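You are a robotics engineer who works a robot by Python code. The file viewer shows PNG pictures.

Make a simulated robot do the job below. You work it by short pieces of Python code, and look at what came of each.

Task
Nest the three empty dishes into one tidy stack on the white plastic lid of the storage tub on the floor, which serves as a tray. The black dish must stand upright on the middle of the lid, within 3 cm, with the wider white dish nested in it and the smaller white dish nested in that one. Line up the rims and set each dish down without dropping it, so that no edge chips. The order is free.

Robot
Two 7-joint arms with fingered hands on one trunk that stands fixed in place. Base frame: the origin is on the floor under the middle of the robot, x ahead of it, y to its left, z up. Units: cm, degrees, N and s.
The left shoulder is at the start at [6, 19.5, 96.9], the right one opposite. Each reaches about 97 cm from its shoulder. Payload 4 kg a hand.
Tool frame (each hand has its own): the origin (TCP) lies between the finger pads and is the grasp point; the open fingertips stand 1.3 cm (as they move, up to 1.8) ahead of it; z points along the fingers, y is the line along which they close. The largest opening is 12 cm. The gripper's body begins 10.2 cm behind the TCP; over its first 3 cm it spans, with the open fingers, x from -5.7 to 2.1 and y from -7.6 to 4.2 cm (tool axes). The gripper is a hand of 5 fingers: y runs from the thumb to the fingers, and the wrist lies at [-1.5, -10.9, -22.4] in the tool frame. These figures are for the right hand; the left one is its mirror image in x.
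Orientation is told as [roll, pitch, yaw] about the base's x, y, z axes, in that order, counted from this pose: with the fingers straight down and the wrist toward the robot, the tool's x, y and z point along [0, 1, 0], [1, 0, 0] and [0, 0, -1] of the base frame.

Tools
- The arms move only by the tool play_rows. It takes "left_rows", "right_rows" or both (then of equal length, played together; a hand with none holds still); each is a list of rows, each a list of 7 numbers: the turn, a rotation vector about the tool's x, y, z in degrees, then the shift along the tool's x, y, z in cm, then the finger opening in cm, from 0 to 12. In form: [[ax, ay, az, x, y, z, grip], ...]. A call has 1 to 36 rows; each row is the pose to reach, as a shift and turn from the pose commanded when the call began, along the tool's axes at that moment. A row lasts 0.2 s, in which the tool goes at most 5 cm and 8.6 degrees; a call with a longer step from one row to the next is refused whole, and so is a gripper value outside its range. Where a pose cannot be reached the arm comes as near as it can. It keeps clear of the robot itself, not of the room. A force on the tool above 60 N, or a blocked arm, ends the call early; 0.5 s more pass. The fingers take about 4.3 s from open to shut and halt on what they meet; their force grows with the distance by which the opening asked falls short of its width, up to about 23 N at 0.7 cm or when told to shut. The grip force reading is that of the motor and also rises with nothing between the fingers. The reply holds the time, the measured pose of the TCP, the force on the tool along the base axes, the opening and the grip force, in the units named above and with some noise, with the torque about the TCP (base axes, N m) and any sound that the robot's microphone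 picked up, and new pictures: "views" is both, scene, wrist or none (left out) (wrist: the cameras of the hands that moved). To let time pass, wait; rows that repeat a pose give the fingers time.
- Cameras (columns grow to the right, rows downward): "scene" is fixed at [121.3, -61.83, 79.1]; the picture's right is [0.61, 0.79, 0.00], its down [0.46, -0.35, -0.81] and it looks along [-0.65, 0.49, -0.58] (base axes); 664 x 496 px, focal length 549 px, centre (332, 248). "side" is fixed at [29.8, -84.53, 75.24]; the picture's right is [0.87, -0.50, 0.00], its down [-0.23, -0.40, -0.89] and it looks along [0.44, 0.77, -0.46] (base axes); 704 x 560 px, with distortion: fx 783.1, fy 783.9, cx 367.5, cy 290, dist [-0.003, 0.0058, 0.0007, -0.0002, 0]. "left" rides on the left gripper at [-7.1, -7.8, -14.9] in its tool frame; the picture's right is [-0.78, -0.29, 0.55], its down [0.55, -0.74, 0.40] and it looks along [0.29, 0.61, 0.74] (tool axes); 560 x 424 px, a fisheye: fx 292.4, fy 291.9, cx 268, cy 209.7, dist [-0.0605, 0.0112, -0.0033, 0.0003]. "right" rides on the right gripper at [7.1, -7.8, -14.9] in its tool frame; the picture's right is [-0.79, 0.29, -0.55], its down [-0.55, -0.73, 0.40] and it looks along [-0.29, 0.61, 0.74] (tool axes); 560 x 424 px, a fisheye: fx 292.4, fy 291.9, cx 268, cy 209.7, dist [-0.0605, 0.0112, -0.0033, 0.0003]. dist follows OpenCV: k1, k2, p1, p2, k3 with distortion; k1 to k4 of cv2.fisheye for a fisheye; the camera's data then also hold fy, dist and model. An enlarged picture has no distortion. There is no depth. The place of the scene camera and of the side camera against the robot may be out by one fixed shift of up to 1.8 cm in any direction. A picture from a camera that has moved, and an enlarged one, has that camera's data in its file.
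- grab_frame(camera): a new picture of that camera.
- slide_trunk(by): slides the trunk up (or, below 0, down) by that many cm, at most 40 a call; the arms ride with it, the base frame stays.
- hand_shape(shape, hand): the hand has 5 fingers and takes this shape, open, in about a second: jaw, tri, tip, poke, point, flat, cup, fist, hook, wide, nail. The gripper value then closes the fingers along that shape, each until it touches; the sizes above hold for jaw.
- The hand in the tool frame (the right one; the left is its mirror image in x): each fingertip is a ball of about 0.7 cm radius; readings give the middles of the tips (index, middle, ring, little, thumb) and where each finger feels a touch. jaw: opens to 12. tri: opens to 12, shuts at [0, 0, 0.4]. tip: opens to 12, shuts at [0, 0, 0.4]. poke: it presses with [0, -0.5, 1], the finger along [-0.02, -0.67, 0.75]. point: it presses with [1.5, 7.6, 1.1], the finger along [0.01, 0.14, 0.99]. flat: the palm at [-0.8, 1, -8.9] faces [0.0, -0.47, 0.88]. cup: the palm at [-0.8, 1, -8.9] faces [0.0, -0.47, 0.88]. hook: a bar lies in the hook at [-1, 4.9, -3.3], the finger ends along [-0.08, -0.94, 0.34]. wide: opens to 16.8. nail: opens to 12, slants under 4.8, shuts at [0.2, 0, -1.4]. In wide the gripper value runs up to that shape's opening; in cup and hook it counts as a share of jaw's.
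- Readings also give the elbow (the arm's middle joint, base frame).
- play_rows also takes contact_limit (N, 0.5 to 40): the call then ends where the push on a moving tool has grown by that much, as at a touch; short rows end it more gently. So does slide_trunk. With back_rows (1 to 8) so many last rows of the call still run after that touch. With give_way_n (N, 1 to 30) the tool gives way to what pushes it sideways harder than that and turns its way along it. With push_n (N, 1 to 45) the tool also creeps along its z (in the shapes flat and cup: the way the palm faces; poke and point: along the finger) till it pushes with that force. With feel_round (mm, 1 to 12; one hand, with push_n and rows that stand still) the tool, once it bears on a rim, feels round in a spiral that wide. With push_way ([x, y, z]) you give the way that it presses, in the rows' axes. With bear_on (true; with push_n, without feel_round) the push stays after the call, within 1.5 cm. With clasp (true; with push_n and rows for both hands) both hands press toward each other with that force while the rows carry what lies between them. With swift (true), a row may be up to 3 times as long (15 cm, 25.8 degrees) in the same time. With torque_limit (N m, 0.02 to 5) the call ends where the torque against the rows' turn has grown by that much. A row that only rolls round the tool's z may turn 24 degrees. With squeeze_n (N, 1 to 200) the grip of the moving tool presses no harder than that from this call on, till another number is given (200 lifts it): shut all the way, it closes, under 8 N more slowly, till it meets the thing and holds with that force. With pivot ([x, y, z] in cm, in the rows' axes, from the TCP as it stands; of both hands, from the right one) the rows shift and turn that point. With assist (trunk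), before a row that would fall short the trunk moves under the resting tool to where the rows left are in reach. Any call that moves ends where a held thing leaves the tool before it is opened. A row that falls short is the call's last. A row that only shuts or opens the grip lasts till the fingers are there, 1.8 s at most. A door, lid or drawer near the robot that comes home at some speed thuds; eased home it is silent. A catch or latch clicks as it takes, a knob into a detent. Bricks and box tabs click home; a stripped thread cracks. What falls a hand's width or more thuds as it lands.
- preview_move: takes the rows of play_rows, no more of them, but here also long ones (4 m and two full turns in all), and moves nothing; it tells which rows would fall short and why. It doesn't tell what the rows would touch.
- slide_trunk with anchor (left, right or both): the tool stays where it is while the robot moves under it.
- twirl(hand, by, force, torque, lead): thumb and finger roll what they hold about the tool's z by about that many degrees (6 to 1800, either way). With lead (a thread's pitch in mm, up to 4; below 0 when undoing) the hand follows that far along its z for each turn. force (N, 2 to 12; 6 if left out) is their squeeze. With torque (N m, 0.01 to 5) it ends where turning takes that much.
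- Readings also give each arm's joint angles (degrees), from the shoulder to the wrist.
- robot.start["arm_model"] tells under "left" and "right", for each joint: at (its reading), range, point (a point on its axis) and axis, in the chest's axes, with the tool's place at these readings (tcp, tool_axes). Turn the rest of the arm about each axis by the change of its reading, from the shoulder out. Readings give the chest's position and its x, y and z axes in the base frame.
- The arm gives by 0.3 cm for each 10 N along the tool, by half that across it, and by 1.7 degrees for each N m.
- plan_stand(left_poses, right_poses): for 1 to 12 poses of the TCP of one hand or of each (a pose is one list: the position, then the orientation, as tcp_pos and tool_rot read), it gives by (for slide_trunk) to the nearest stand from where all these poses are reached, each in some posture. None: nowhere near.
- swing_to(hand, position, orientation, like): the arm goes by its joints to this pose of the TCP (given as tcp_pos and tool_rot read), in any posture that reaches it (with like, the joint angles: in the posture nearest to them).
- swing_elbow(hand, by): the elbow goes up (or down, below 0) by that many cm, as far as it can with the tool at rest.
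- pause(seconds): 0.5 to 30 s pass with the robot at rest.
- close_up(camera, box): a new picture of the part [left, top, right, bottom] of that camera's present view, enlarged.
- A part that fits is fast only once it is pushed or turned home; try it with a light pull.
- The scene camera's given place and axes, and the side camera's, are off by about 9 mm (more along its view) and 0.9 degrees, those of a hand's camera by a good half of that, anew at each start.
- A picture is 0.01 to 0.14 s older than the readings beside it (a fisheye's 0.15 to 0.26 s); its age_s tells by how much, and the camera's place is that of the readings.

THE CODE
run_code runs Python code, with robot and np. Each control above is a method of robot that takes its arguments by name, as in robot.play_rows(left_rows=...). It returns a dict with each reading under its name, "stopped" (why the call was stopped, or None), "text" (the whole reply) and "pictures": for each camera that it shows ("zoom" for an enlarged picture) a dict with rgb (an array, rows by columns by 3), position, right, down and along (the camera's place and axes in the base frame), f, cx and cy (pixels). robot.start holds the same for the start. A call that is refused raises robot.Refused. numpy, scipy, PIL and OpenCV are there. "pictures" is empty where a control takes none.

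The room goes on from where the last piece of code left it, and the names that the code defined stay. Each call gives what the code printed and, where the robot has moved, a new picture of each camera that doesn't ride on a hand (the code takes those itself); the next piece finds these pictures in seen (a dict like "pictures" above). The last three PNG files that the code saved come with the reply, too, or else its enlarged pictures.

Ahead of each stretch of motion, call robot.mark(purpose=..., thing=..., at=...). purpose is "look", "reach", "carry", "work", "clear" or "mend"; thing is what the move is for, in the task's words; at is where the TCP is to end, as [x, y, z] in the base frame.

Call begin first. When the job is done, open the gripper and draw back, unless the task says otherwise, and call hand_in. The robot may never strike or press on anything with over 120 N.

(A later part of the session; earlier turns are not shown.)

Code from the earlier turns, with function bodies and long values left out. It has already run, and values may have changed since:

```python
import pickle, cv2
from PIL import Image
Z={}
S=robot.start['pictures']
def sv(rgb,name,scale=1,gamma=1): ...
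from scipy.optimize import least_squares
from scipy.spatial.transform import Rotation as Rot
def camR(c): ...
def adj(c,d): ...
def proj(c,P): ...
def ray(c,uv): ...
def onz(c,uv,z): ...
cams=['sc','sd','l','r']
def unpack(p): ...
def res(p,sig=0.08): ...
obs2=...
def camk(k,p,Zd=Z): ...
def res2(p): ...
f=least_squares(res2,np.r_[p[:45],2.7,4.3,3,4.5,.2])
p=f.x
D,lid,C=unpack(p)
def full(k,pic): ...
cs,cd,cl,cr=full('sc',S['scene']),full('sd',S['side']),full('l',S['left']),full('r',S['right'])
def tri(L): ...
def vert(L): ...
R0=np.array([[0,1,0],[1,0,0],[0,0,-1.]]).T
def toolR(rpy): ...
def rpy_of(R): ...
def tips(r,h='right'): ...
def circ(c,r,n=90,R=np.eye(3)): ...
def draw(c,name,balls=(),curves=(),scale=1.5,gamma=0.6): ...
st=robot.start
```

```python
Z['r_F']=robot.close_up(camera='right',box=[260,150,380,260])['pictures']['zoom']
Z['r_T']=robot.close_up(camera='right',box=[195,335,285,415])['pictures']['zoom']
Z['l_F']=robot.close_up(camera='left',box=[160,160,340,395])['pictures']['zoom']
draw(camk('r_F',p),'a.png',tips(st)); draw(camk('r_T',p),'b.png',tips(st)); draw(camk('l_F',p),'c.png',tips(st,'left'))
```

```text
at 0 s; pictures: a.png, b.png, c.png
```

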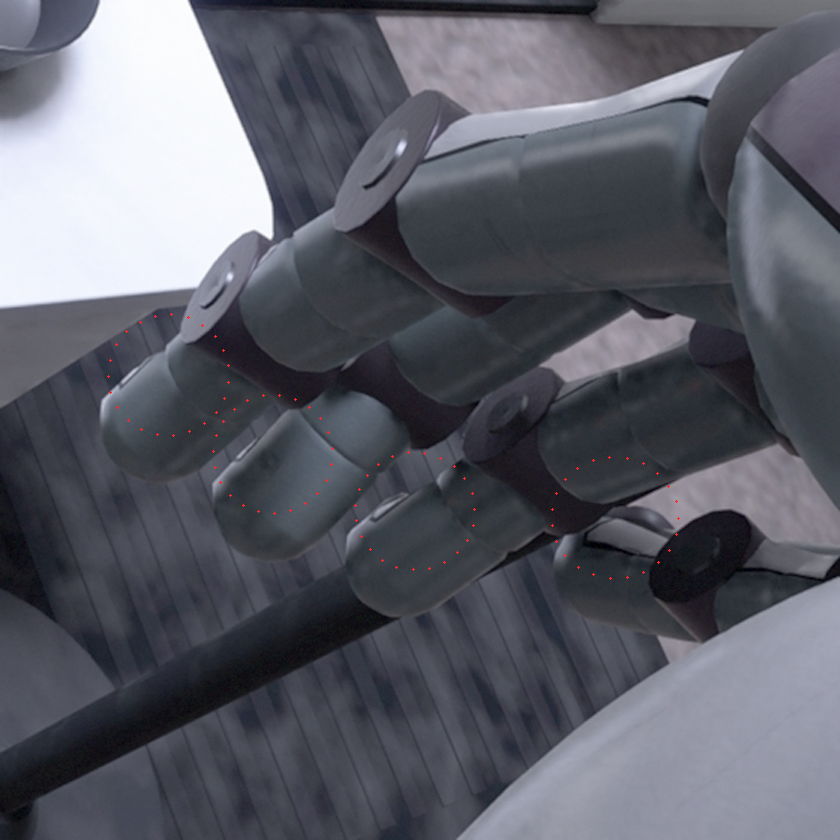

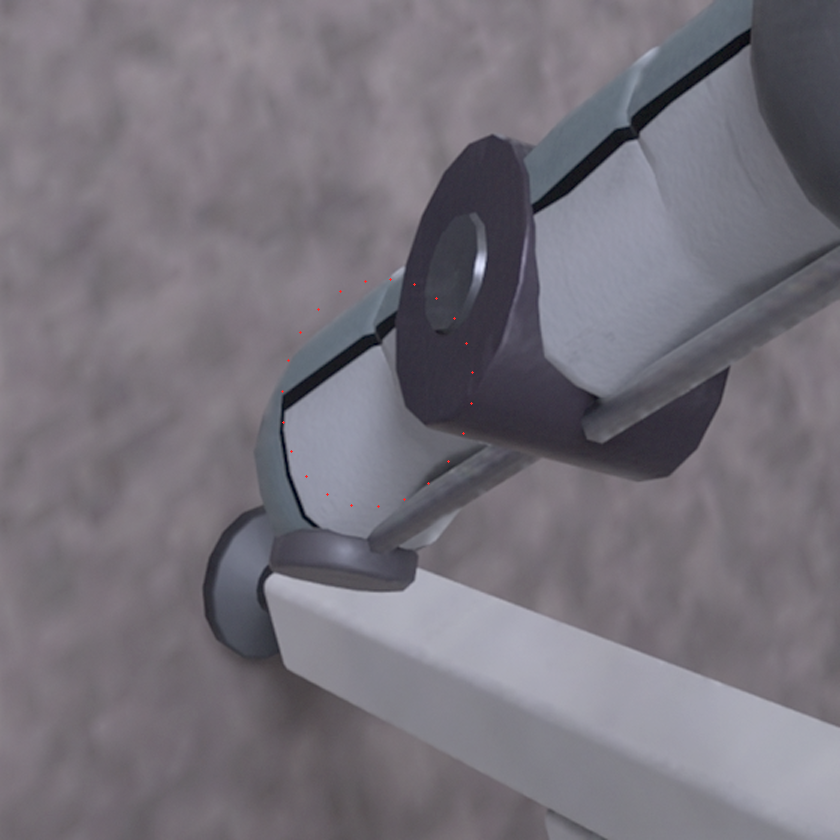

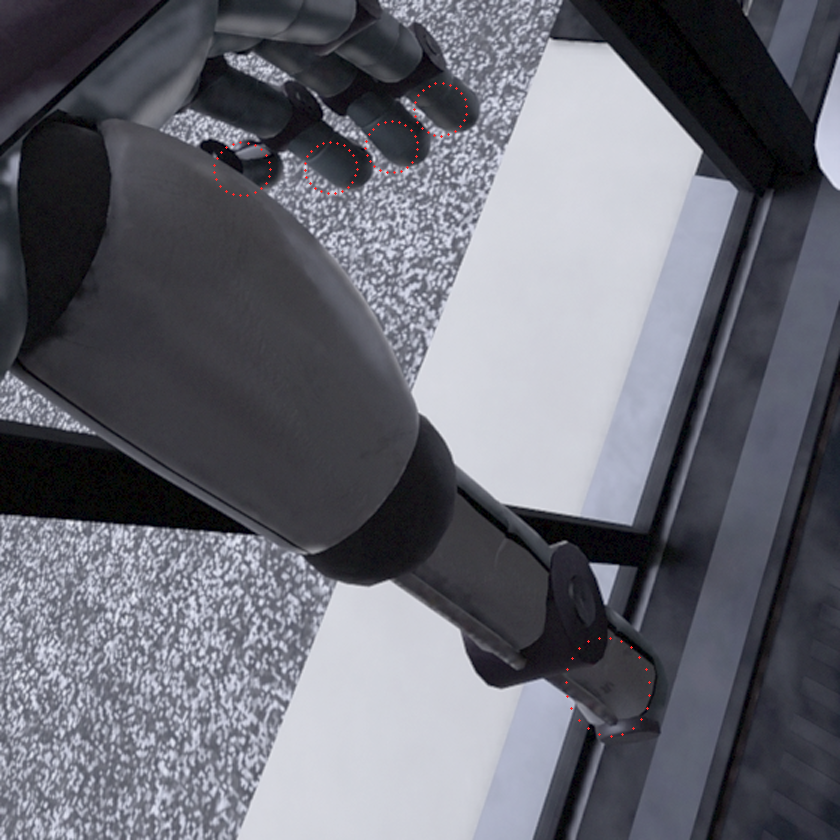

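```python
TL,TR=tips(st,'left'),tips(st)
tipobs=[('sd_L',TL[4],(168,728)),('sd_L',TL[0],(888,656)),('sd_L',TL[3],(788,477)),('sc_L',TL[4],(180,463)),('sc_L',TL[0],(598,636)),
('sc_R',TR[0],(740,640)),('sc_R',TR[1],(650,658)),('sc_R',TR[2],(553,645)),('sc_R',TR[3],(454,567)),
('r_F',TR[0],(158,423)),('r_F',TR[1],(272,503)),('r_F',TR[2],(404,559)),('r_F',TR[3],(610,571)),('r_T',TR[4],(358,440)),
('l_F',TL[0],(454,104)),('l_F',TL[1],(403,141)),('l_F',TL[2],(346,164)),('l_F',TL[4],(622,680))]
def ptres(c,P,uv):
    q=(P-c['position'])@camR(c); return (proj(c,P)[0]-np.array(uv))*q[2]/c['f']
def res3(p):
    out=list(res2(p))
    for k,P,uv in tipobs: out+=list(ptres(camk(k,p),P,np.array(uv)/1.5)/(0.1 if k[0]=='s' else 0.06))
    return np.array(out)
f=least_squares(res3,p); p=f.x
D,lid,C=unpack(p); print(D,lid,p[18:21],p[21:45].reshape(4,6),p[45:],f.cost,len(f.fun)); print(f.fun[-36:])
print(np.sqrt(np.diag(np.linalg.inv(f.jac.T@f.jac)))[:21])
for yaw in (0,-15,-30):
    poses=[[*D['b'][:2],24,0,0,yaw],[*D['w'][:2],24,0,0,yaw],[*D['s'][:2],24,0,0,yaw],[*lid[:2],24,0,0,yaw],[*lid[:2],32,0,0,yaw]]
    print(yaw,robot.plan_stand(right_poses=[list(map(float,q)) for q in poses])['text'])
```

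```text
{'s': array([ 63.23, -22.26,  24.43,   4.22]), 'w': array([ 74.51, -13.33,  24.49,   5.5 ]), 'b': array([ 83.2 , -30.38,  24.52,   5.48])} [ 78.7  -26.1   21.49 -45.21  18.7   13.23] [0.49 0.23 0.7 ] [[ 0.16 -0.47  0.09  0.59 -0.01  0.05]
 [ 0.4   0.09  0.04 -0.05  0.28  0.36]
 [-0.03  0.   -0.4  -0.15  0.21 -0.54]
 [-0.19 -0.67 -0.18 -0.07 -0.47 -0.2 ]] [2.42 4.33 2.49 4.73 0.25] 65.79783652566955 210
[-0.15  0.3   0.56 -0.08  0.72  0.02 -0.29 -0.35  0.28 -0.29 -0.29 -0.62  0.45 -0.4   0.16  0.46 -0.07  0.27  0.88  0.08 -1.22 -0.39  0.57 -0.2  -1.03 -0.8
  0.94  0.85 -0.1   0.56  0.71  0.72 -0.99 -0.38  0.45 -0.17]
[0.07 0.06 0.08 0.02 0.07 0.06 0.08 0.02 0.1  0.08 0.08 0.02 0.09 0.07 0.09 0.15 0.04 0.03 0.4  0.39 0.37]
0 by: None
-15 by: None
-30 by: None
at 0 s; pictures: scene, side
```

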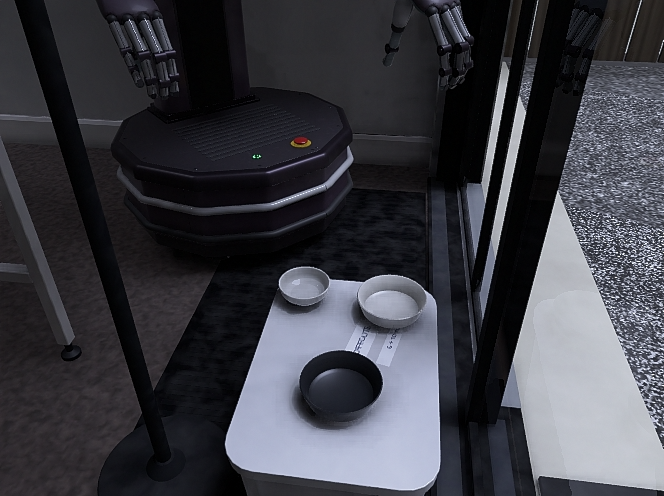

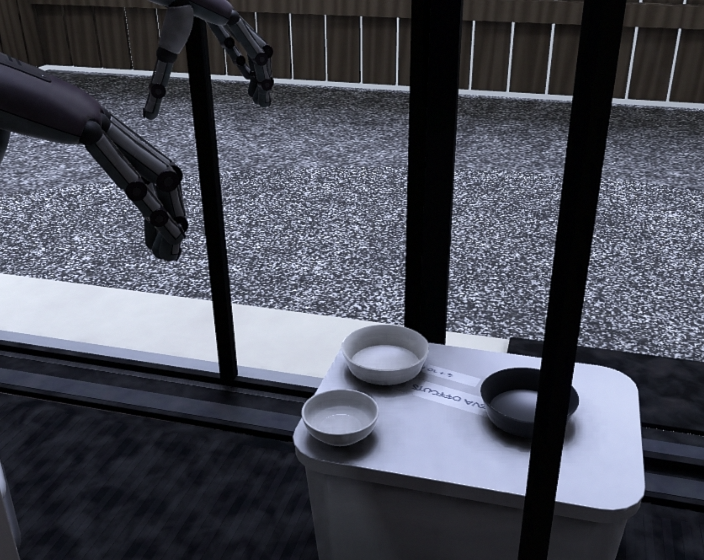

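```python
for n,q in [('b',[*D['b'][:2],24.5]),('w',[*D['w'][:2],24.5]),('s',[*D['s'][:2],24.5]),('c',[*lid[:2],24.5]),('c+',[*lid[:2],31])]:
    print(n,[robot.plan_stand(right_poses=[list(map(float,q+[0,0,yaw]))])['text'] for yaw in (0,-10,-25)])
AM=st['arm_model']
def fk(q,h='right'):
    m=AM[h]; R=np.eye(3); t=np.zeros(3); pts=[]
    for i in range(7):
        a=np.array(m['axis'][i]); a/=np.linalg.norm(a); pt=np.array(m['point'][i]); pts.append(R@pt+t)
        Ri=Rot.from_rotvec(a*np.radians(q[i]-m['at'][i])).as_matrix()
        t=R@(pt-Ri@pt)+t; R=R@Ri
    return R@np.array(m['tcp'])+t, R@np.array(m['tool_axes']).T, np.array(pts)
CA=np.array(st['chest axes']).T; CP=np.array(st['chest position'])
P,R,pts=fk(st['right_joint angles']); print(CP+CA@P, rpy_of(CA@R)); print(CP+pts@CA.T)
def ik(Pt,Rt,dz,q0,h='right'):
    lo,hi=np.array(AM[h]['range']).T
    def e(q):
        P,R,_=fk(q,h); return np.r_[CP+[0,0,dz]+CA@P-Pt,np.degrees(Rot.from_matrix((CA@R).T@Rt).as_rotvec())*0.5,(q-q0)*0.003]
    s=least_squares(e,np.clip(q0,lo+1,hi-1),bounds=(lo,hi)); return s.x,np.linalg.norm(s.fun[:6]),CP+[0,0,dz]+fk(s.x,h)[2]@CA.T
for dz in (-25,-30,-35,-39):
    q,e,pts=ik(np.r_[D['b'][:2],24.5],toolR([0,0,-10]),dz,np.array(st['right_joint angles'])); print(dz,q,e,pts[3],pts[5])
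```

```text
b ['by: None', 'by: None', 'by: None']
w ['by: -30.0', 'by: -30.0', 'by: -30.0']
s ['by: -20.0', 'by: -20.0', 'by: -20.0']
c ['by: -30.0', 'by: -30.0', 'by: -30.0']
c+ ['by: -30.0', 'by: -30.0', 'by: -30.0']
[ 37.63 -31.59  52.35] [-0.07  0.72 -0.15]
[[  5.9  -13.77  81.34]
 [  5.9  -19.47  96.95]
 [ 13.73 -24.52 101.92]
 [ 33.9  -36.6  110.28]
 [ 34.57 -34.51  98.56]
 [ 27.05 -33.03  74.85]
 [ 31.19 -33.05  69.21]]
-25 [ 10.81  96.04  -3.47  27.42 -40.81  19.17  28.55] 0.03129025680988526 [ 39.88 -23.24  62.65] [ 72.21 -29.97  46.87]
-30 [  4.3   86.7  -16.06  39.88 -22.94  15.85  23.71] 0.01129661750695303 [ 41.1  -22.4   64.19] [ 72.23 -29.97  46.87]
-35 [  0.99  79.43 -18.16  47.35 -19.    16.1   21.6 ] 0.008453130259766234 [ 41.16 -22.17  64.1 ] [ 72.23 -29.97  46.86]
-39 [ -0.87  74.35 -18.48  51.34 -18.01  17.48  20.6 ] 0.007532566084085452 [ 40.8  -22.18  63.41] [ 72.23 -29.97  46.86]
at 0 s; pictures: scene, side
```

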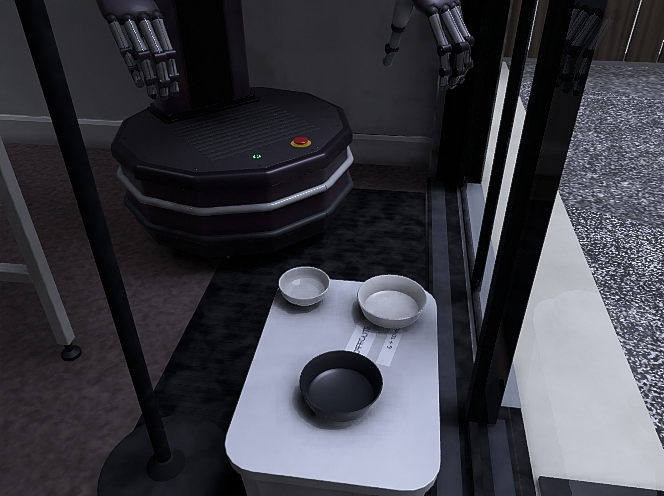

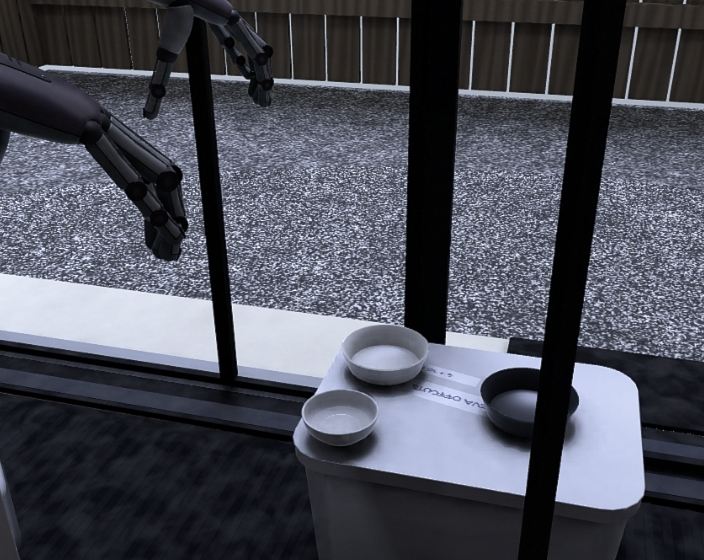

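```python
def rel(P0,Ra,P1,Rb,g):
    return [*map(float,np.degrees(Rot.from_matrix(Ra.T@Rb).as_rotvec())),*map(float,Ra.T@(np.array(P1)-P0)),float(g)]
Pc=np.array(st['right_tcp_pos']); Rc=toolR(st['right_tool_rot'])
for dz in (30,35,38):
    for rpy in ([0,0,-10],[0,-2,-10],[0,-2,-25]):
        r=robot.preview_move(right_rows=[rel(Pc,Rc,[83.2,-30.2,24.5+dz],toolR(rpy),12)]); print(dz,rpy,r['text'])
for z in (28,30,34): print(z,robot.plan_stand(right_poses=[[83.2,-30.2,z,0,-2,-10]])['text'])
```

```text
30 [0, 0, -10] every row is in reach
right fingertips at the last pose, as now bent (base frame): [[90.1, -30.7, 53.7], [89.8, -32.4, 53.7], [89.6, -34.1, 54.2], [89.4, -35.6, 56.0], [76.8, -29.0, 54.0]]
30 [0, -2, -10] every row is in reach
right fingertips at the last pose, as now bent (base frame): [[90.1, -30.7, 53.9], [89.8, -32.4, 53.9], [89.6, -34.1, 54.5], [89.4, -35.6, 56.3], [76.8, -29.0, 53.8]]
30 [0, -2, -25] every row is in reach
right fingertips at the last pose, as now bent (base frame): [[89.7, -32.5, 53.9], [89.0, -34.0, 54.0], [88.3, -35.6, 54.5], [87.7, -37.0, 56.3], [77.3, -27.3, 53.8]]
35 [0, 0, -10] every row is in reach
right fingertips at the last pose, as now bent (base frame): [[90.1, -30.7, 58.7], [89.8, -32.4, 58.7], [89.6, -34.1, 59.2], [89.4, -35.6, 61.0], [76.8, -29.0, 59.0]]
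35 [0, -2, -10] every row is in reach
right fingertips at the last pose, as now bent (base frame): [[90.1, -30.7, 58.9], [89.8, -32.4, 58.9], [89.6, -34.1, 59.5], [89.4, -35.6, 61.3], [76.8, -29.0, 58.8]]
35 [0, -2, -25] every row is in reach
right fingertips at the last pose, as now bent (base frame): [[89.7, -32.5, 58.9], [89.0, -34.0, 59.0], [88.4, -35.6, 59.5], [87.8, -36.9, 61.3], [77.3, -27.3, 58.8]]
38 [0, 0, -10] every row is in reach
right fingertips at the last pose, as now bent (base frame): [[90.1, -30.7, 61.7], [89.8, -32.4, 61.7], [89.6, -34.1, 62.2], [89.4, -35.6, 64.0], [76.8, -29.0, 62.0]]
38 [0, -2, -10] every row is in reach
right fingertips at the last pose, as now bent (base frame): [[90.1, -30.7, 61.9], [89.8, -32.4, 61.9], [89.6, -34.1, 62.5], [89.4, -35.6, 64.3], [76.8, -29.0, 61.8]]
38 [0, -2, -25] every row is in reach
right fingertips at the last pose, as now bent (base frame): [[89.7, -32.5, 61.9], [89.0, -34.0, 62.0], [88.4, -35.6, 62.5], [87.8, -36.9, 64.3], [77.3, -27.3, 61.8]]
28 by: -30.0
30 by: -30.0
34 by: -30.0
at 0 s; pictures: scene, side
```

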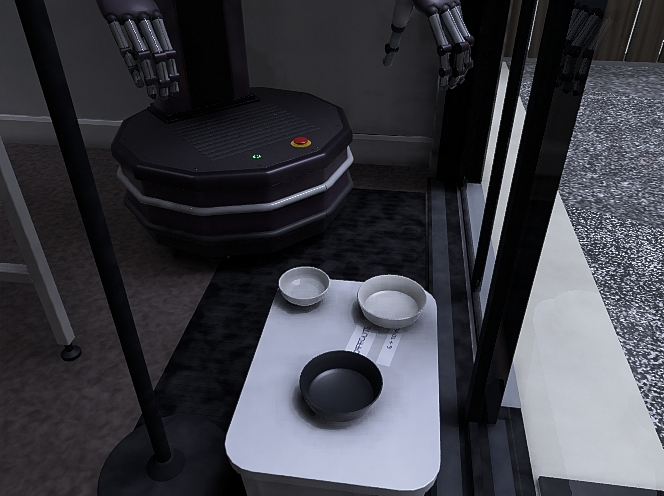

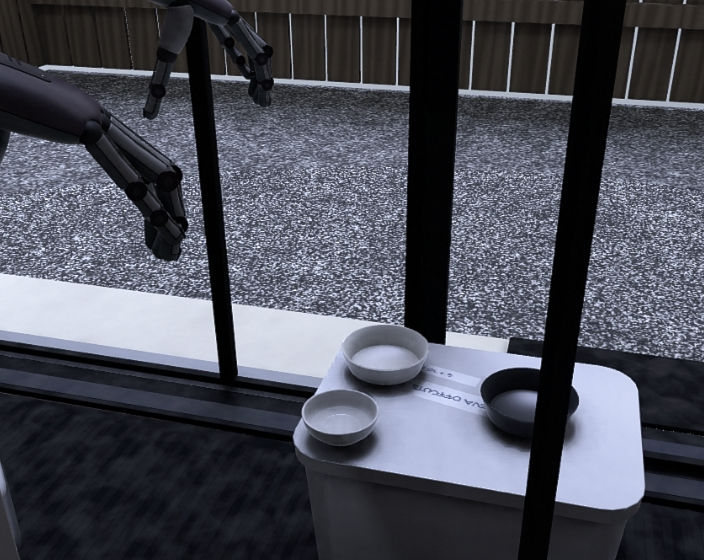

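```python
import re, json
from scipy.interpolate import CubicSpline, PchipInterpolator
from scipy.spatial.transform import Slerp
def pv_tips(row):
    r=robot.preview_move(right_rows=[row])
    if 'every row is in reach' not in r['text']: return None
    return np.array(json.loads(re.search(r'\(base frame\): (\[\[.*?\]\])',r['text']).group(1)))
def cmd_pose(last,span=8):
    rng=np.random.default_rng(0); ft=np.array(last['right_fingertips']); A=[];B=[]
    for i in range(14):
        s=rng.uniform([-span,-1.5*span,-1.5*span],[span,0,1]); t=pv_tips([0,0,0,*map(float,s),float(min(12,last['right_grip_width']))])
        if t is not None: A.append(s+ft.mean(0)); B.append(t.mean(0))
    A=np.array(A);B=np.array(B); R=Rot.align_vectors(B-B.mean(0),A-A.mean(0))[0].as_matrix(); P=B.mean(0)-R@A.mean(0)
    print('cmd',P,rpy_of(R),len(A),np.abs(A@R.T+P-B).max(),'meas',last['right_tcp_pos'],last['right_tool_rot'])
    return P,R
def ease(n):
    t=np.arange(1,n+1)/n; return 0.5-0.5*np.cos(np.pi*t)
def bez(ctrl,m=400):
    from scipy.special import comb
    ctrl=np.array(ctrl,float); k=len(ctrl)-1; t=np.linspace(0,1,m)[:,None]
    return sum(comb(k,i)*t**i*(1-t)**(k-i)*ctrl[i] for i in range(k+1))
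def path(P0,Ra,ctrl,Rb,n,g0,g1=None,gwin=(0,1),rwin=(0,1)):
    if g1 is None: g1=g0
    Q=bez([P0]+list(ctrl)); s=np.r_[0,np.cumsum(np.linalg.norm(np.diff(Q,axis=0),axis=1))]; s/=s[-1]
    sl=Slerp([0,1],Rot.from_matrix([Ra,Rb])); rows=[]
    for i,u in enumerate(ease(n)):
        P=np.array([np.interp(u,s,Q[:,j]) for j in range(3)])
        rows.append(rel(P0,Ra,P,sl(np.interp(u,rwin,[0,1])).as_matrix(),np.interp((i+1)/n,gwin,[g0,g1])))
    return rows
def show(r):
    print('stopped',r['stopped'])
    print('\n'.join(l for l in r['text'].split('\n') if not l.startswith('left_') or 'tcp_pos' in l))
Pc,Rc=cmd_pose(st,6)
Rg=toolR([0,-4,-10])
goal=np.r_[D['b'][:2],61]+Rg@[0.25,0,0]
rows=path(Pc,Rc,[goal],Rg,17,12); print(goal,robot.preview_move(right_rows=rows)['text'])
```

```text
cmd [ 37.13 -31.64  52.86] [ 0.12  0.16 -0.16] 13 0.04306049372377174 meas [36.96, -31.73, 52.99] [0.2, -0.2, -0.1]
[ 83.24 -30.13  61.  ] every row is in reach
right fingertips at the last pose, as now bent (base frame): [[89.9, -30.7, 61.1], [89.6, -32.4, 61.1], [89.4, -34.1, 61.6], [89.1, -35.6, 63.4], [76.7, -29.0, 60.5]]
at 0 s; pictures: scene, side
```

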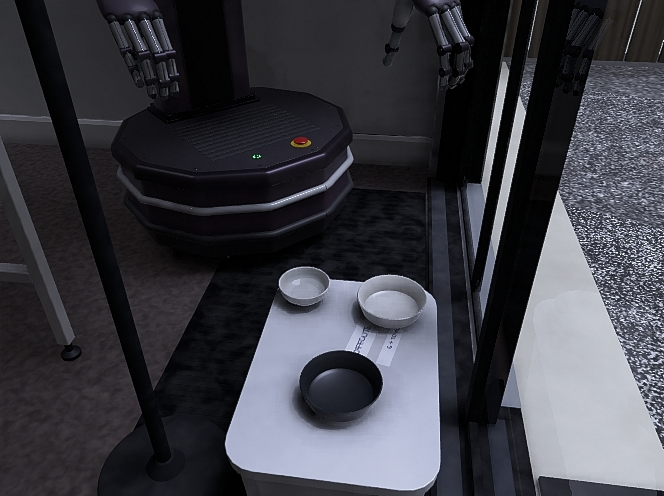

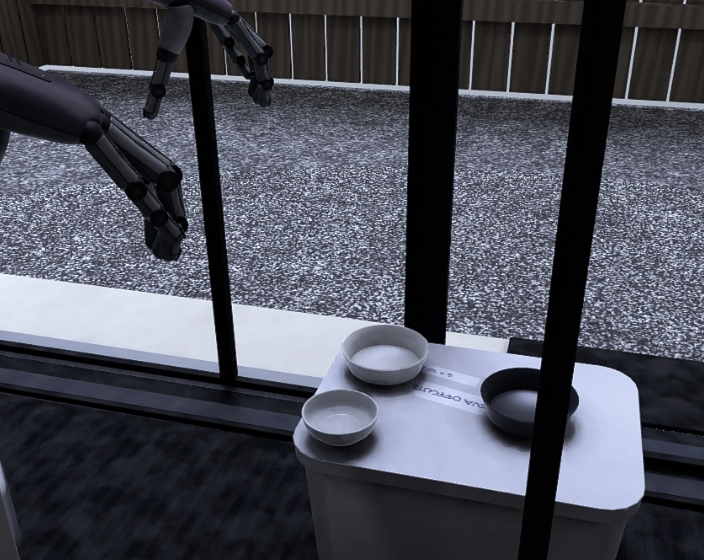

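```python
robot.mark(purpose='reach',thing='black dish',at=[83.2,-30.1,24.0])
r1=robot.play_rows(right_rows=rows,views='wrist'); show(r1)
sv(r1['pictures']['right']['rgb'],'r.png',2,0.7)
```

```text
stopped None
time: 4.8
left_tcp_pos: [60.09, 2.61, 53.34]
right_tcp_pos: [83.36, -30.04, 61.16]
right_tool_rot: [-0.1, -4.3, -9.8]
right_ft_force: [0.1, 0.7, 0.1]
right_ft_torque: [0.05, -0.01, -0.01]
right_grip_width: 11.97
right_finger_force: 0.0
right_shape: jaw
right_fingertips: [[0.58, 6.74, 0.5], [-1.04, 6.71, 0.51], [-2.8, 6.8, -0.04], [-4.29, 6.91, -1.77], [0.03, -6.81, 0.21]]
right_joint angles: [-5.0, 84.4, -35.5, 41.6, 16.6, 16.4, 1.7]
right_elbow: [41.3, -18.98, 97.59]
right joints allow a turn about the tool's z of: [50.0, -40.0]
trunk travel left (down, up): [-39.1, 19.9]
chest position: [-1.21, -0.26, 97.04]
chest axes: [[0.9999, -0.0002, 0.0128], [0.0002, 1.0, 0.0022], [-0.0128, -0.0022, 0.9999]]
at 5 s; pictures: scene, side, r.png
```

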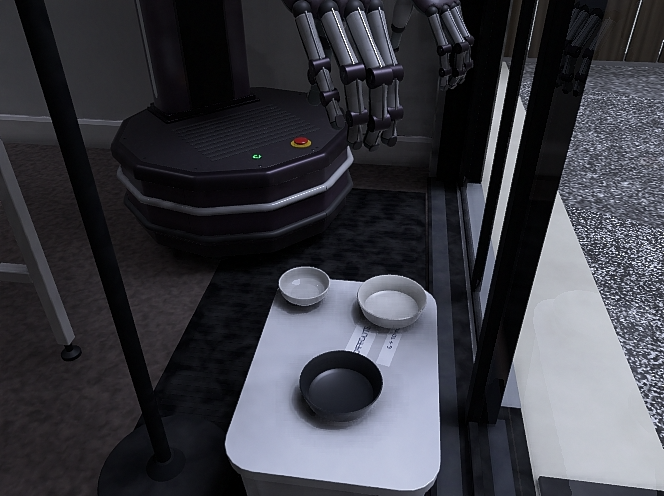

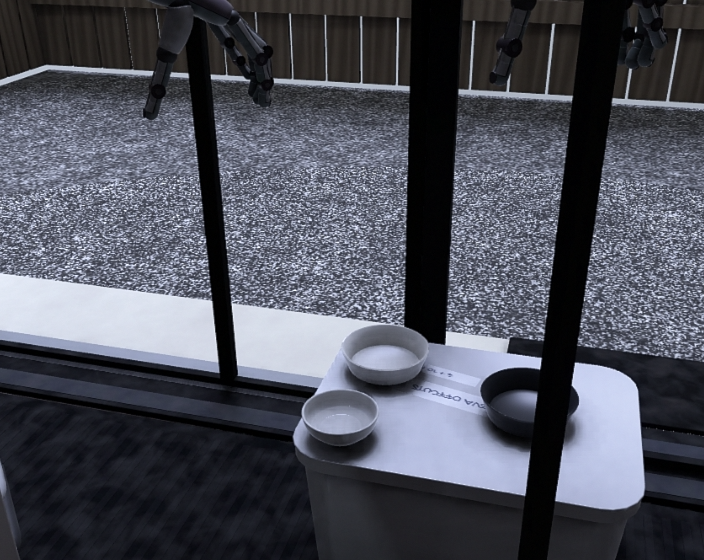

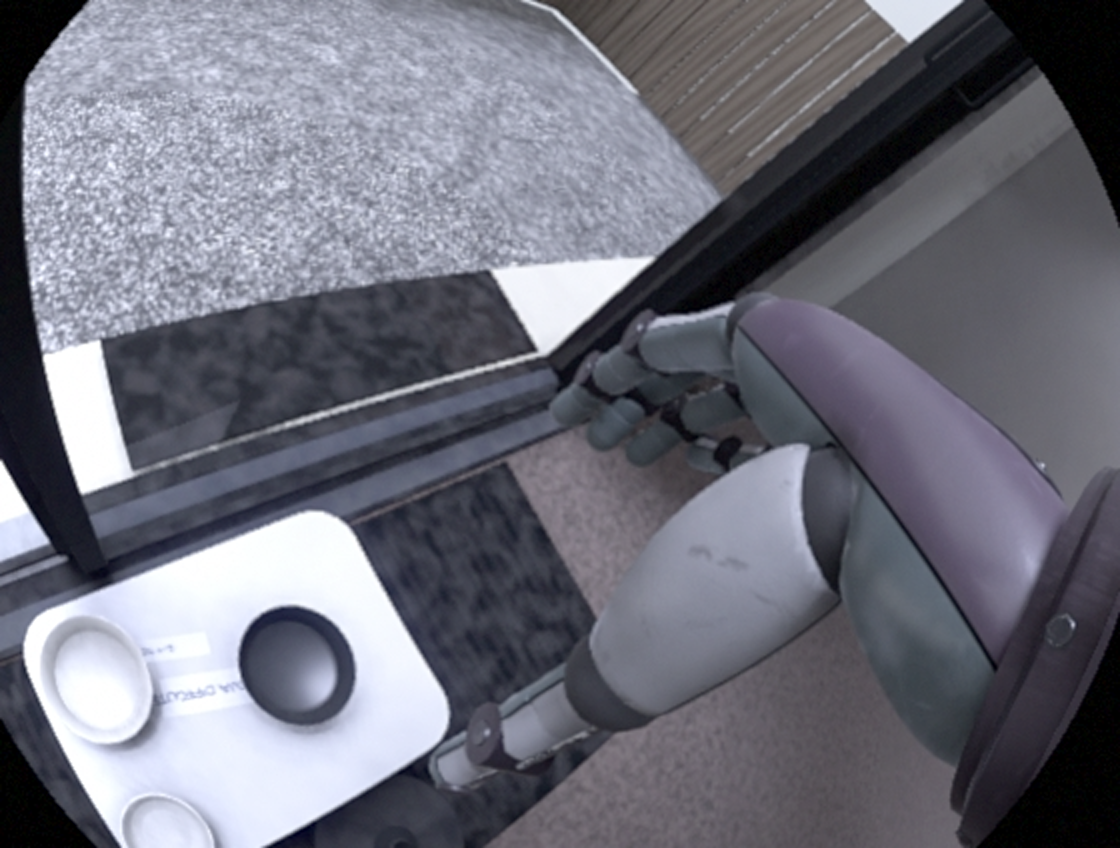

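```python
def lidcurve(lid):
    a=np.radians(lid[3]); ex=np.array([np.cos(a),np.sin(a),0]); ey=np.array([-np.sin(a),np.cos(a),0]); t=np.linspace(-1,1,50)[:,None]; c=lid[:3]
    return np.vstack([c+ex*lid[4]*t+ey*lid[5]*s for s in (1,-1)]+[c+ex*lid[4]*s+ey*lid[5]*t for s in (1,-1)]+[c[None]])
Z['r_top']=robot.close_up(camera='right',box=[100,280,200,380])['pictures']['zoom']
Z['r_topf']=r1['pictures']['right']
cur=[circ(D[n],D[n][3]) for n in 'swb']+[lidcurve(lid)]
draw(camk('r_top',p),'a.png',(),cur,gamma=1); draw(camk('r_topf',p),'b.png',tips(r1),cur,2,1.3)
Z['sd_R']=robot.close_up(camera='side',box=[480,0,680,110])['pictures']['zoom']; draw(camk('sd_R',p),'c.png',tips(r1))
```

```text
at 5 s; pictures: a.png, b.png, c.png
```

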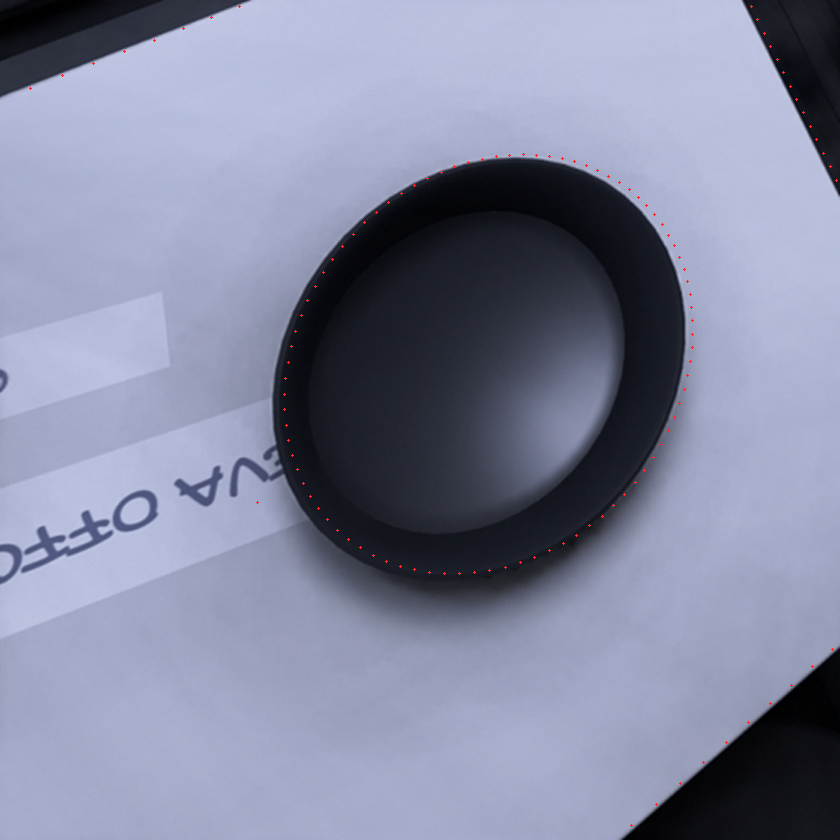

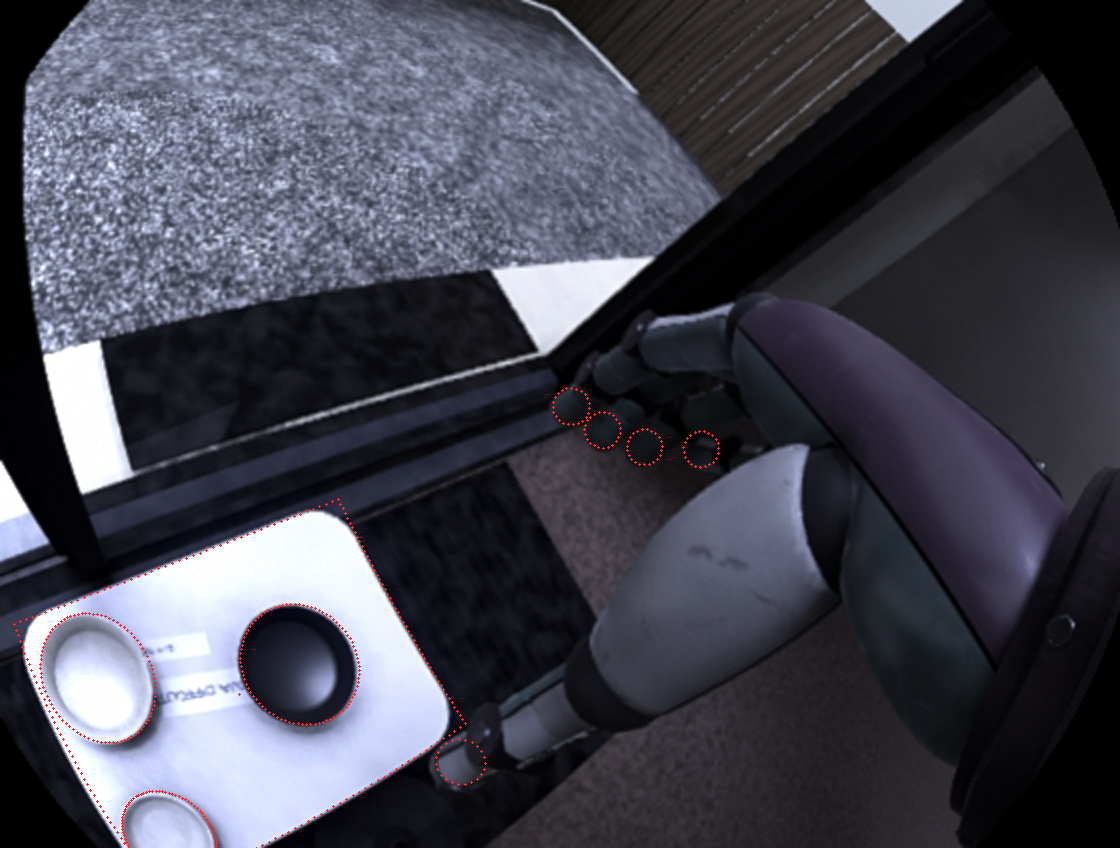

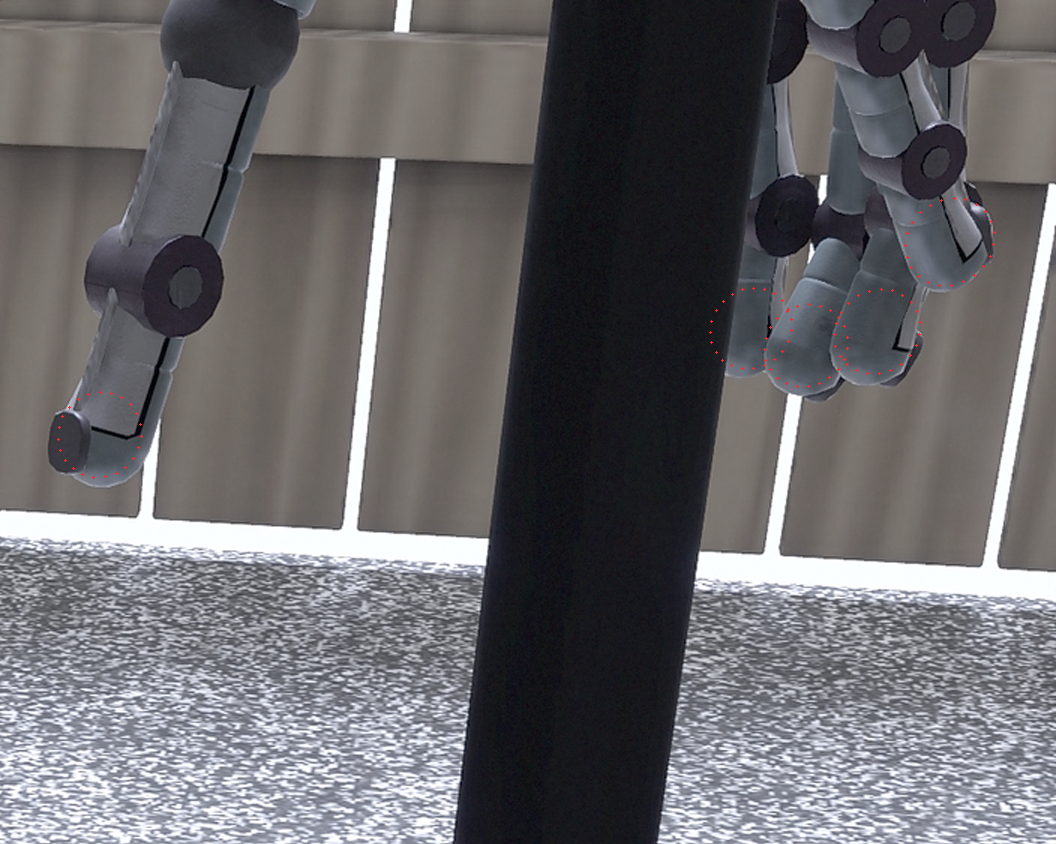

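```python
r2=robot.slide_trunk(by=-32); show(r2)
Z['r_h1']=robot.close_up(camera='right',box=[150,190,340,400])['pictures']['zoom']
Z['sc_h1']=robot.close_up(camera='scene',box=[265,300,425,430])['pictures']['zoom']
Z['sd_h1']=robot.close_up(camera='side',box=[455,320,615,450])['pictures']['zoom']
for k,n in (('r_h1','a'),('sc_h1','b'),('sd_h1','c')): draw(camk(k,p),n+'.png',tips(r2),cur,gamma=0.8)
```

```text
stopped None
time: 9.2
left_tcp_pos: [60.11, 2.66, 21.37]
right_tcp_pos: [83.39, -30.07, 29.1]
right_tool_rot: [0.0, -4.3, -9.8]
right_ft_force: [0.5, -0.4, -0.3]
right_ft_torque: [0.01, -0.03, 0.02]
right_grip_width: 11.97
right_finger_force: 0.1
right_shape: jaw
right_fingertips: [[0.58, 6.74, 0.5], [-1.04, 6.71, 0.51], [-2.8, 6.8, -0.04], [-4.29, 6.91, -1.77], [0.03, -6.81, 0.21]]
right_joint angles: [-5.5, 83.6, -35.7, 43.4, 18.0, 15.6, 0.4]
right_elbow: [41.4, -18.47, 66.29]
trunk travel left (down, up): [-7.1, 51.9]
chest position: [-0.95, -0.09, 65.24]
chest axes: [[0.9999, -0.0002, 0.0128], [0.0002, 1.0, 0.0022], [-0.0128, -0.0022, 0.9999]]
at 9 s; pictures: scene, side, a.png, b.png, c.png
```

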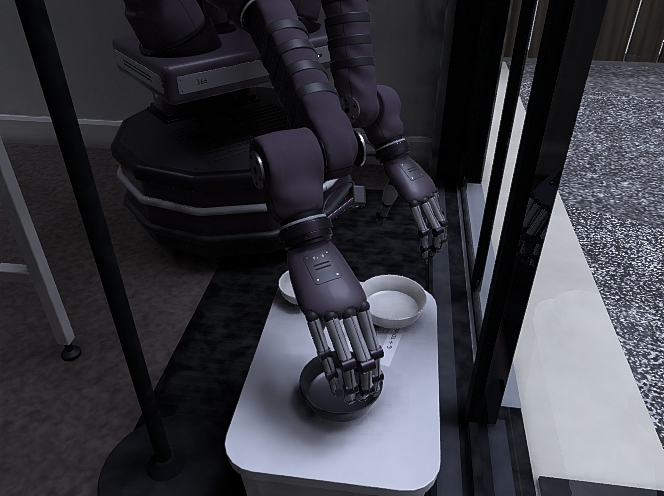

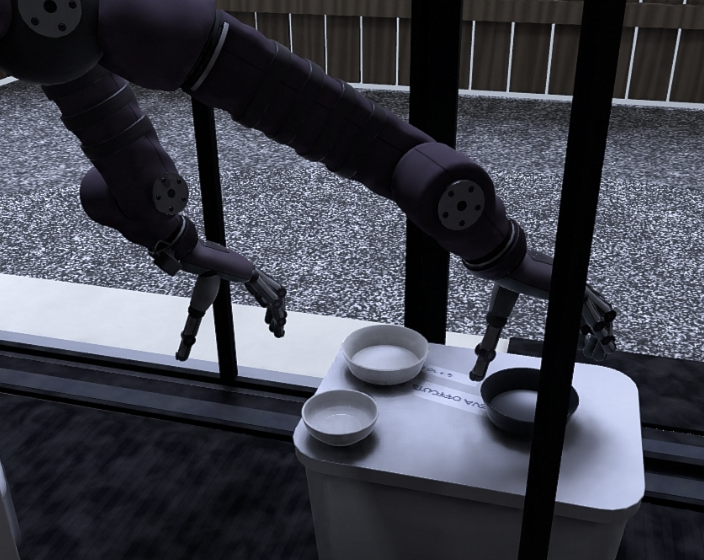

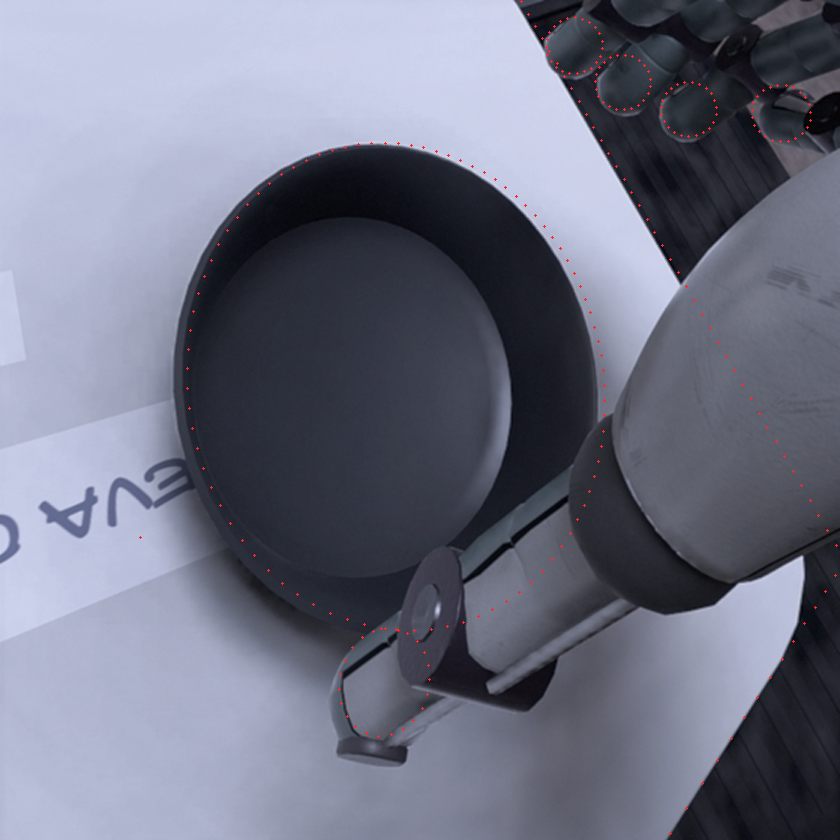

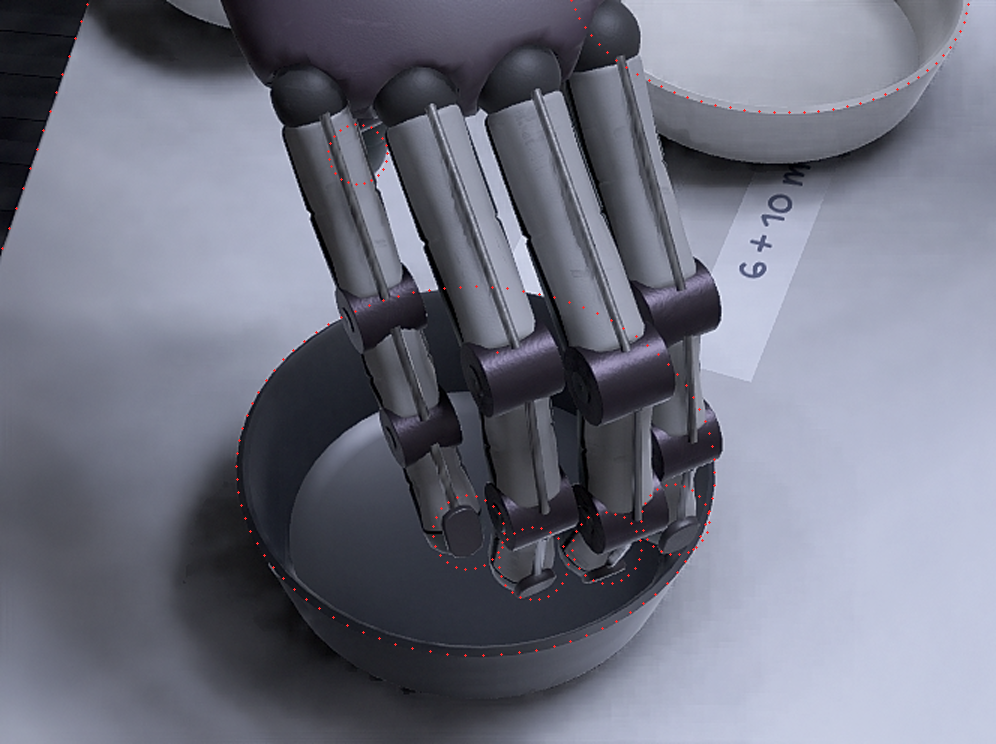

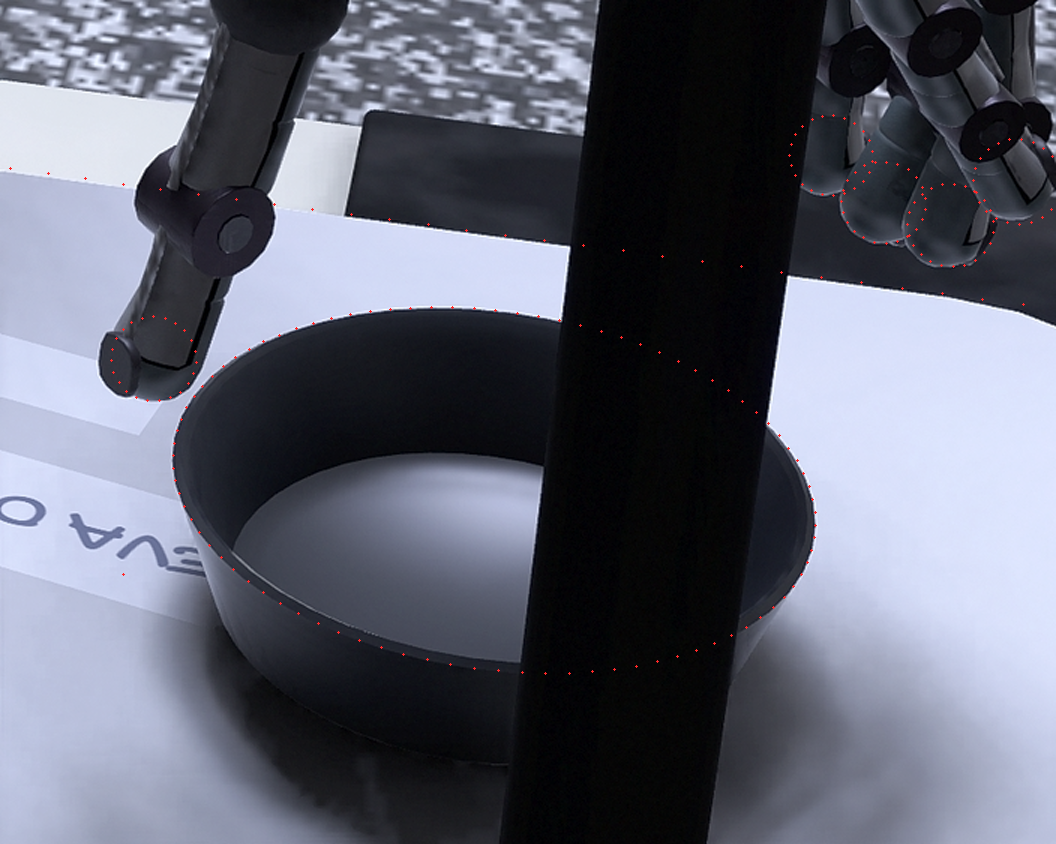

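```python
T1,T2=tips(r1),tips(r2)
tipobs+=[('sd_R',T1[4],(104,443)),('sd_R',T1[1],(805,355)),('sd_R',T1[2],(872,345)),('sd_R',T1[3],(950,252)),
('sd_h1',T2[4],(154,360)),('sd_h1',T2[1],(880,205)),('sd_h1',T2[2],(944,228)),('sd_h1',T2[3],(1018,181)),
('sc_h1',T2[4],(358,149)),('sc_h1',T2[2],(526,561)),('sc_h1',T2[3],(458,523)),('sc_h1',T2[1],(597,543)),('sc_h1',T2[0],(666,515))]
obs2['r_h1']={'b':np.array([(174,370),(375,144),(597,400),(250,192),(520,209),(230,546),(300,608)])/1.5,'bf':np.array([(350,217),(512,400),(355,577)])/1.5}
obs2['r_top']={'b':np.array([(273,405),(515,158),(685,330),(440,579),(350,239),(630,193)])/1.5}
f=least_squares(res3,p); p=f.x
D,lid,C=unpack(p); print(D,lid,p[18:21],p[21:45].reshape(4,6),p[45:],f.cost,len(f.fun)); print(f.fun[-62:])
Pc,Rc=cmd_pose(r2,6)
Rm=toolR(r2['right_tool_rot']); print('dish in tool',Rm.T@(D['b'][:3]-r2['right_tcp_pos'])); print('tip radii',np.hypot(*(T2[:,:2]-D['b'][:2]).T),T2[:,2])
```

```text
{'s': array([ 63.23, -22.21,  24.39,   4.22]), 'w': array([ 74.51, -13.28,  24.44,   5.5 ]), 'b': array([ 83.22, -30.28,  24.42,   5.49])} [ 78.73 -26.03  21.41 -45.13  18.71  13.24] [0.6  0.4  0.71] [[ 0.32 -0.29  0.07  0.68 -0.22  0.03]
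 [ 0.27 -0.01 -0.27 -0.16  0.33  0.38]
 [-0.   -0.03 -0.39 -0.24  0.14 -0.52]
 [-0.09 -0.64  0.01  0.03 -0.62 -0.25]] [2.42 4.34 2.47 4.75 0.25] 94.01335687133518 252
[ 0.43  0.72  0.97  0.21  1.09  0.27 -0.37 -0.36 -0.12 -0.53 -0.35 -0.65  0.39 -0.45  0.1   0.41 -0.13  0.23  0.37  0.16 -1.52 -0.14  0.51  0.18 -0.73 -0.39
 -0.8   3.03 -0.04  0.43  0.77  0.58 -0.91 -0.52  0.38 -0.12 -0.4  -0.59  0.25 -0.89  0.99 -1.57  0.05 -0.84  0.2  -0.2   0.56 -0.51  1.11 -0.47 -0.13  0.13
 -0.84  0.86  0.23 -0.03  0.76  1.27  0.76  0.52  0.68  0.5 ]
cmd [ 83.33 -30.2   29.04] [  0.04  -4.1  -10.  ] 14 0.042186246312137854 meas [83.39, -30.07, 29.1] [0.0, -4.3, -9.8]
dish in tool [-0.24 -0.48  4.66]
tip radii [6.94 6.9  7.37 7.99 6.65] [29.11 29.09 29.65 31.38 28.38]
at 9 s; pictures: scene, side
```

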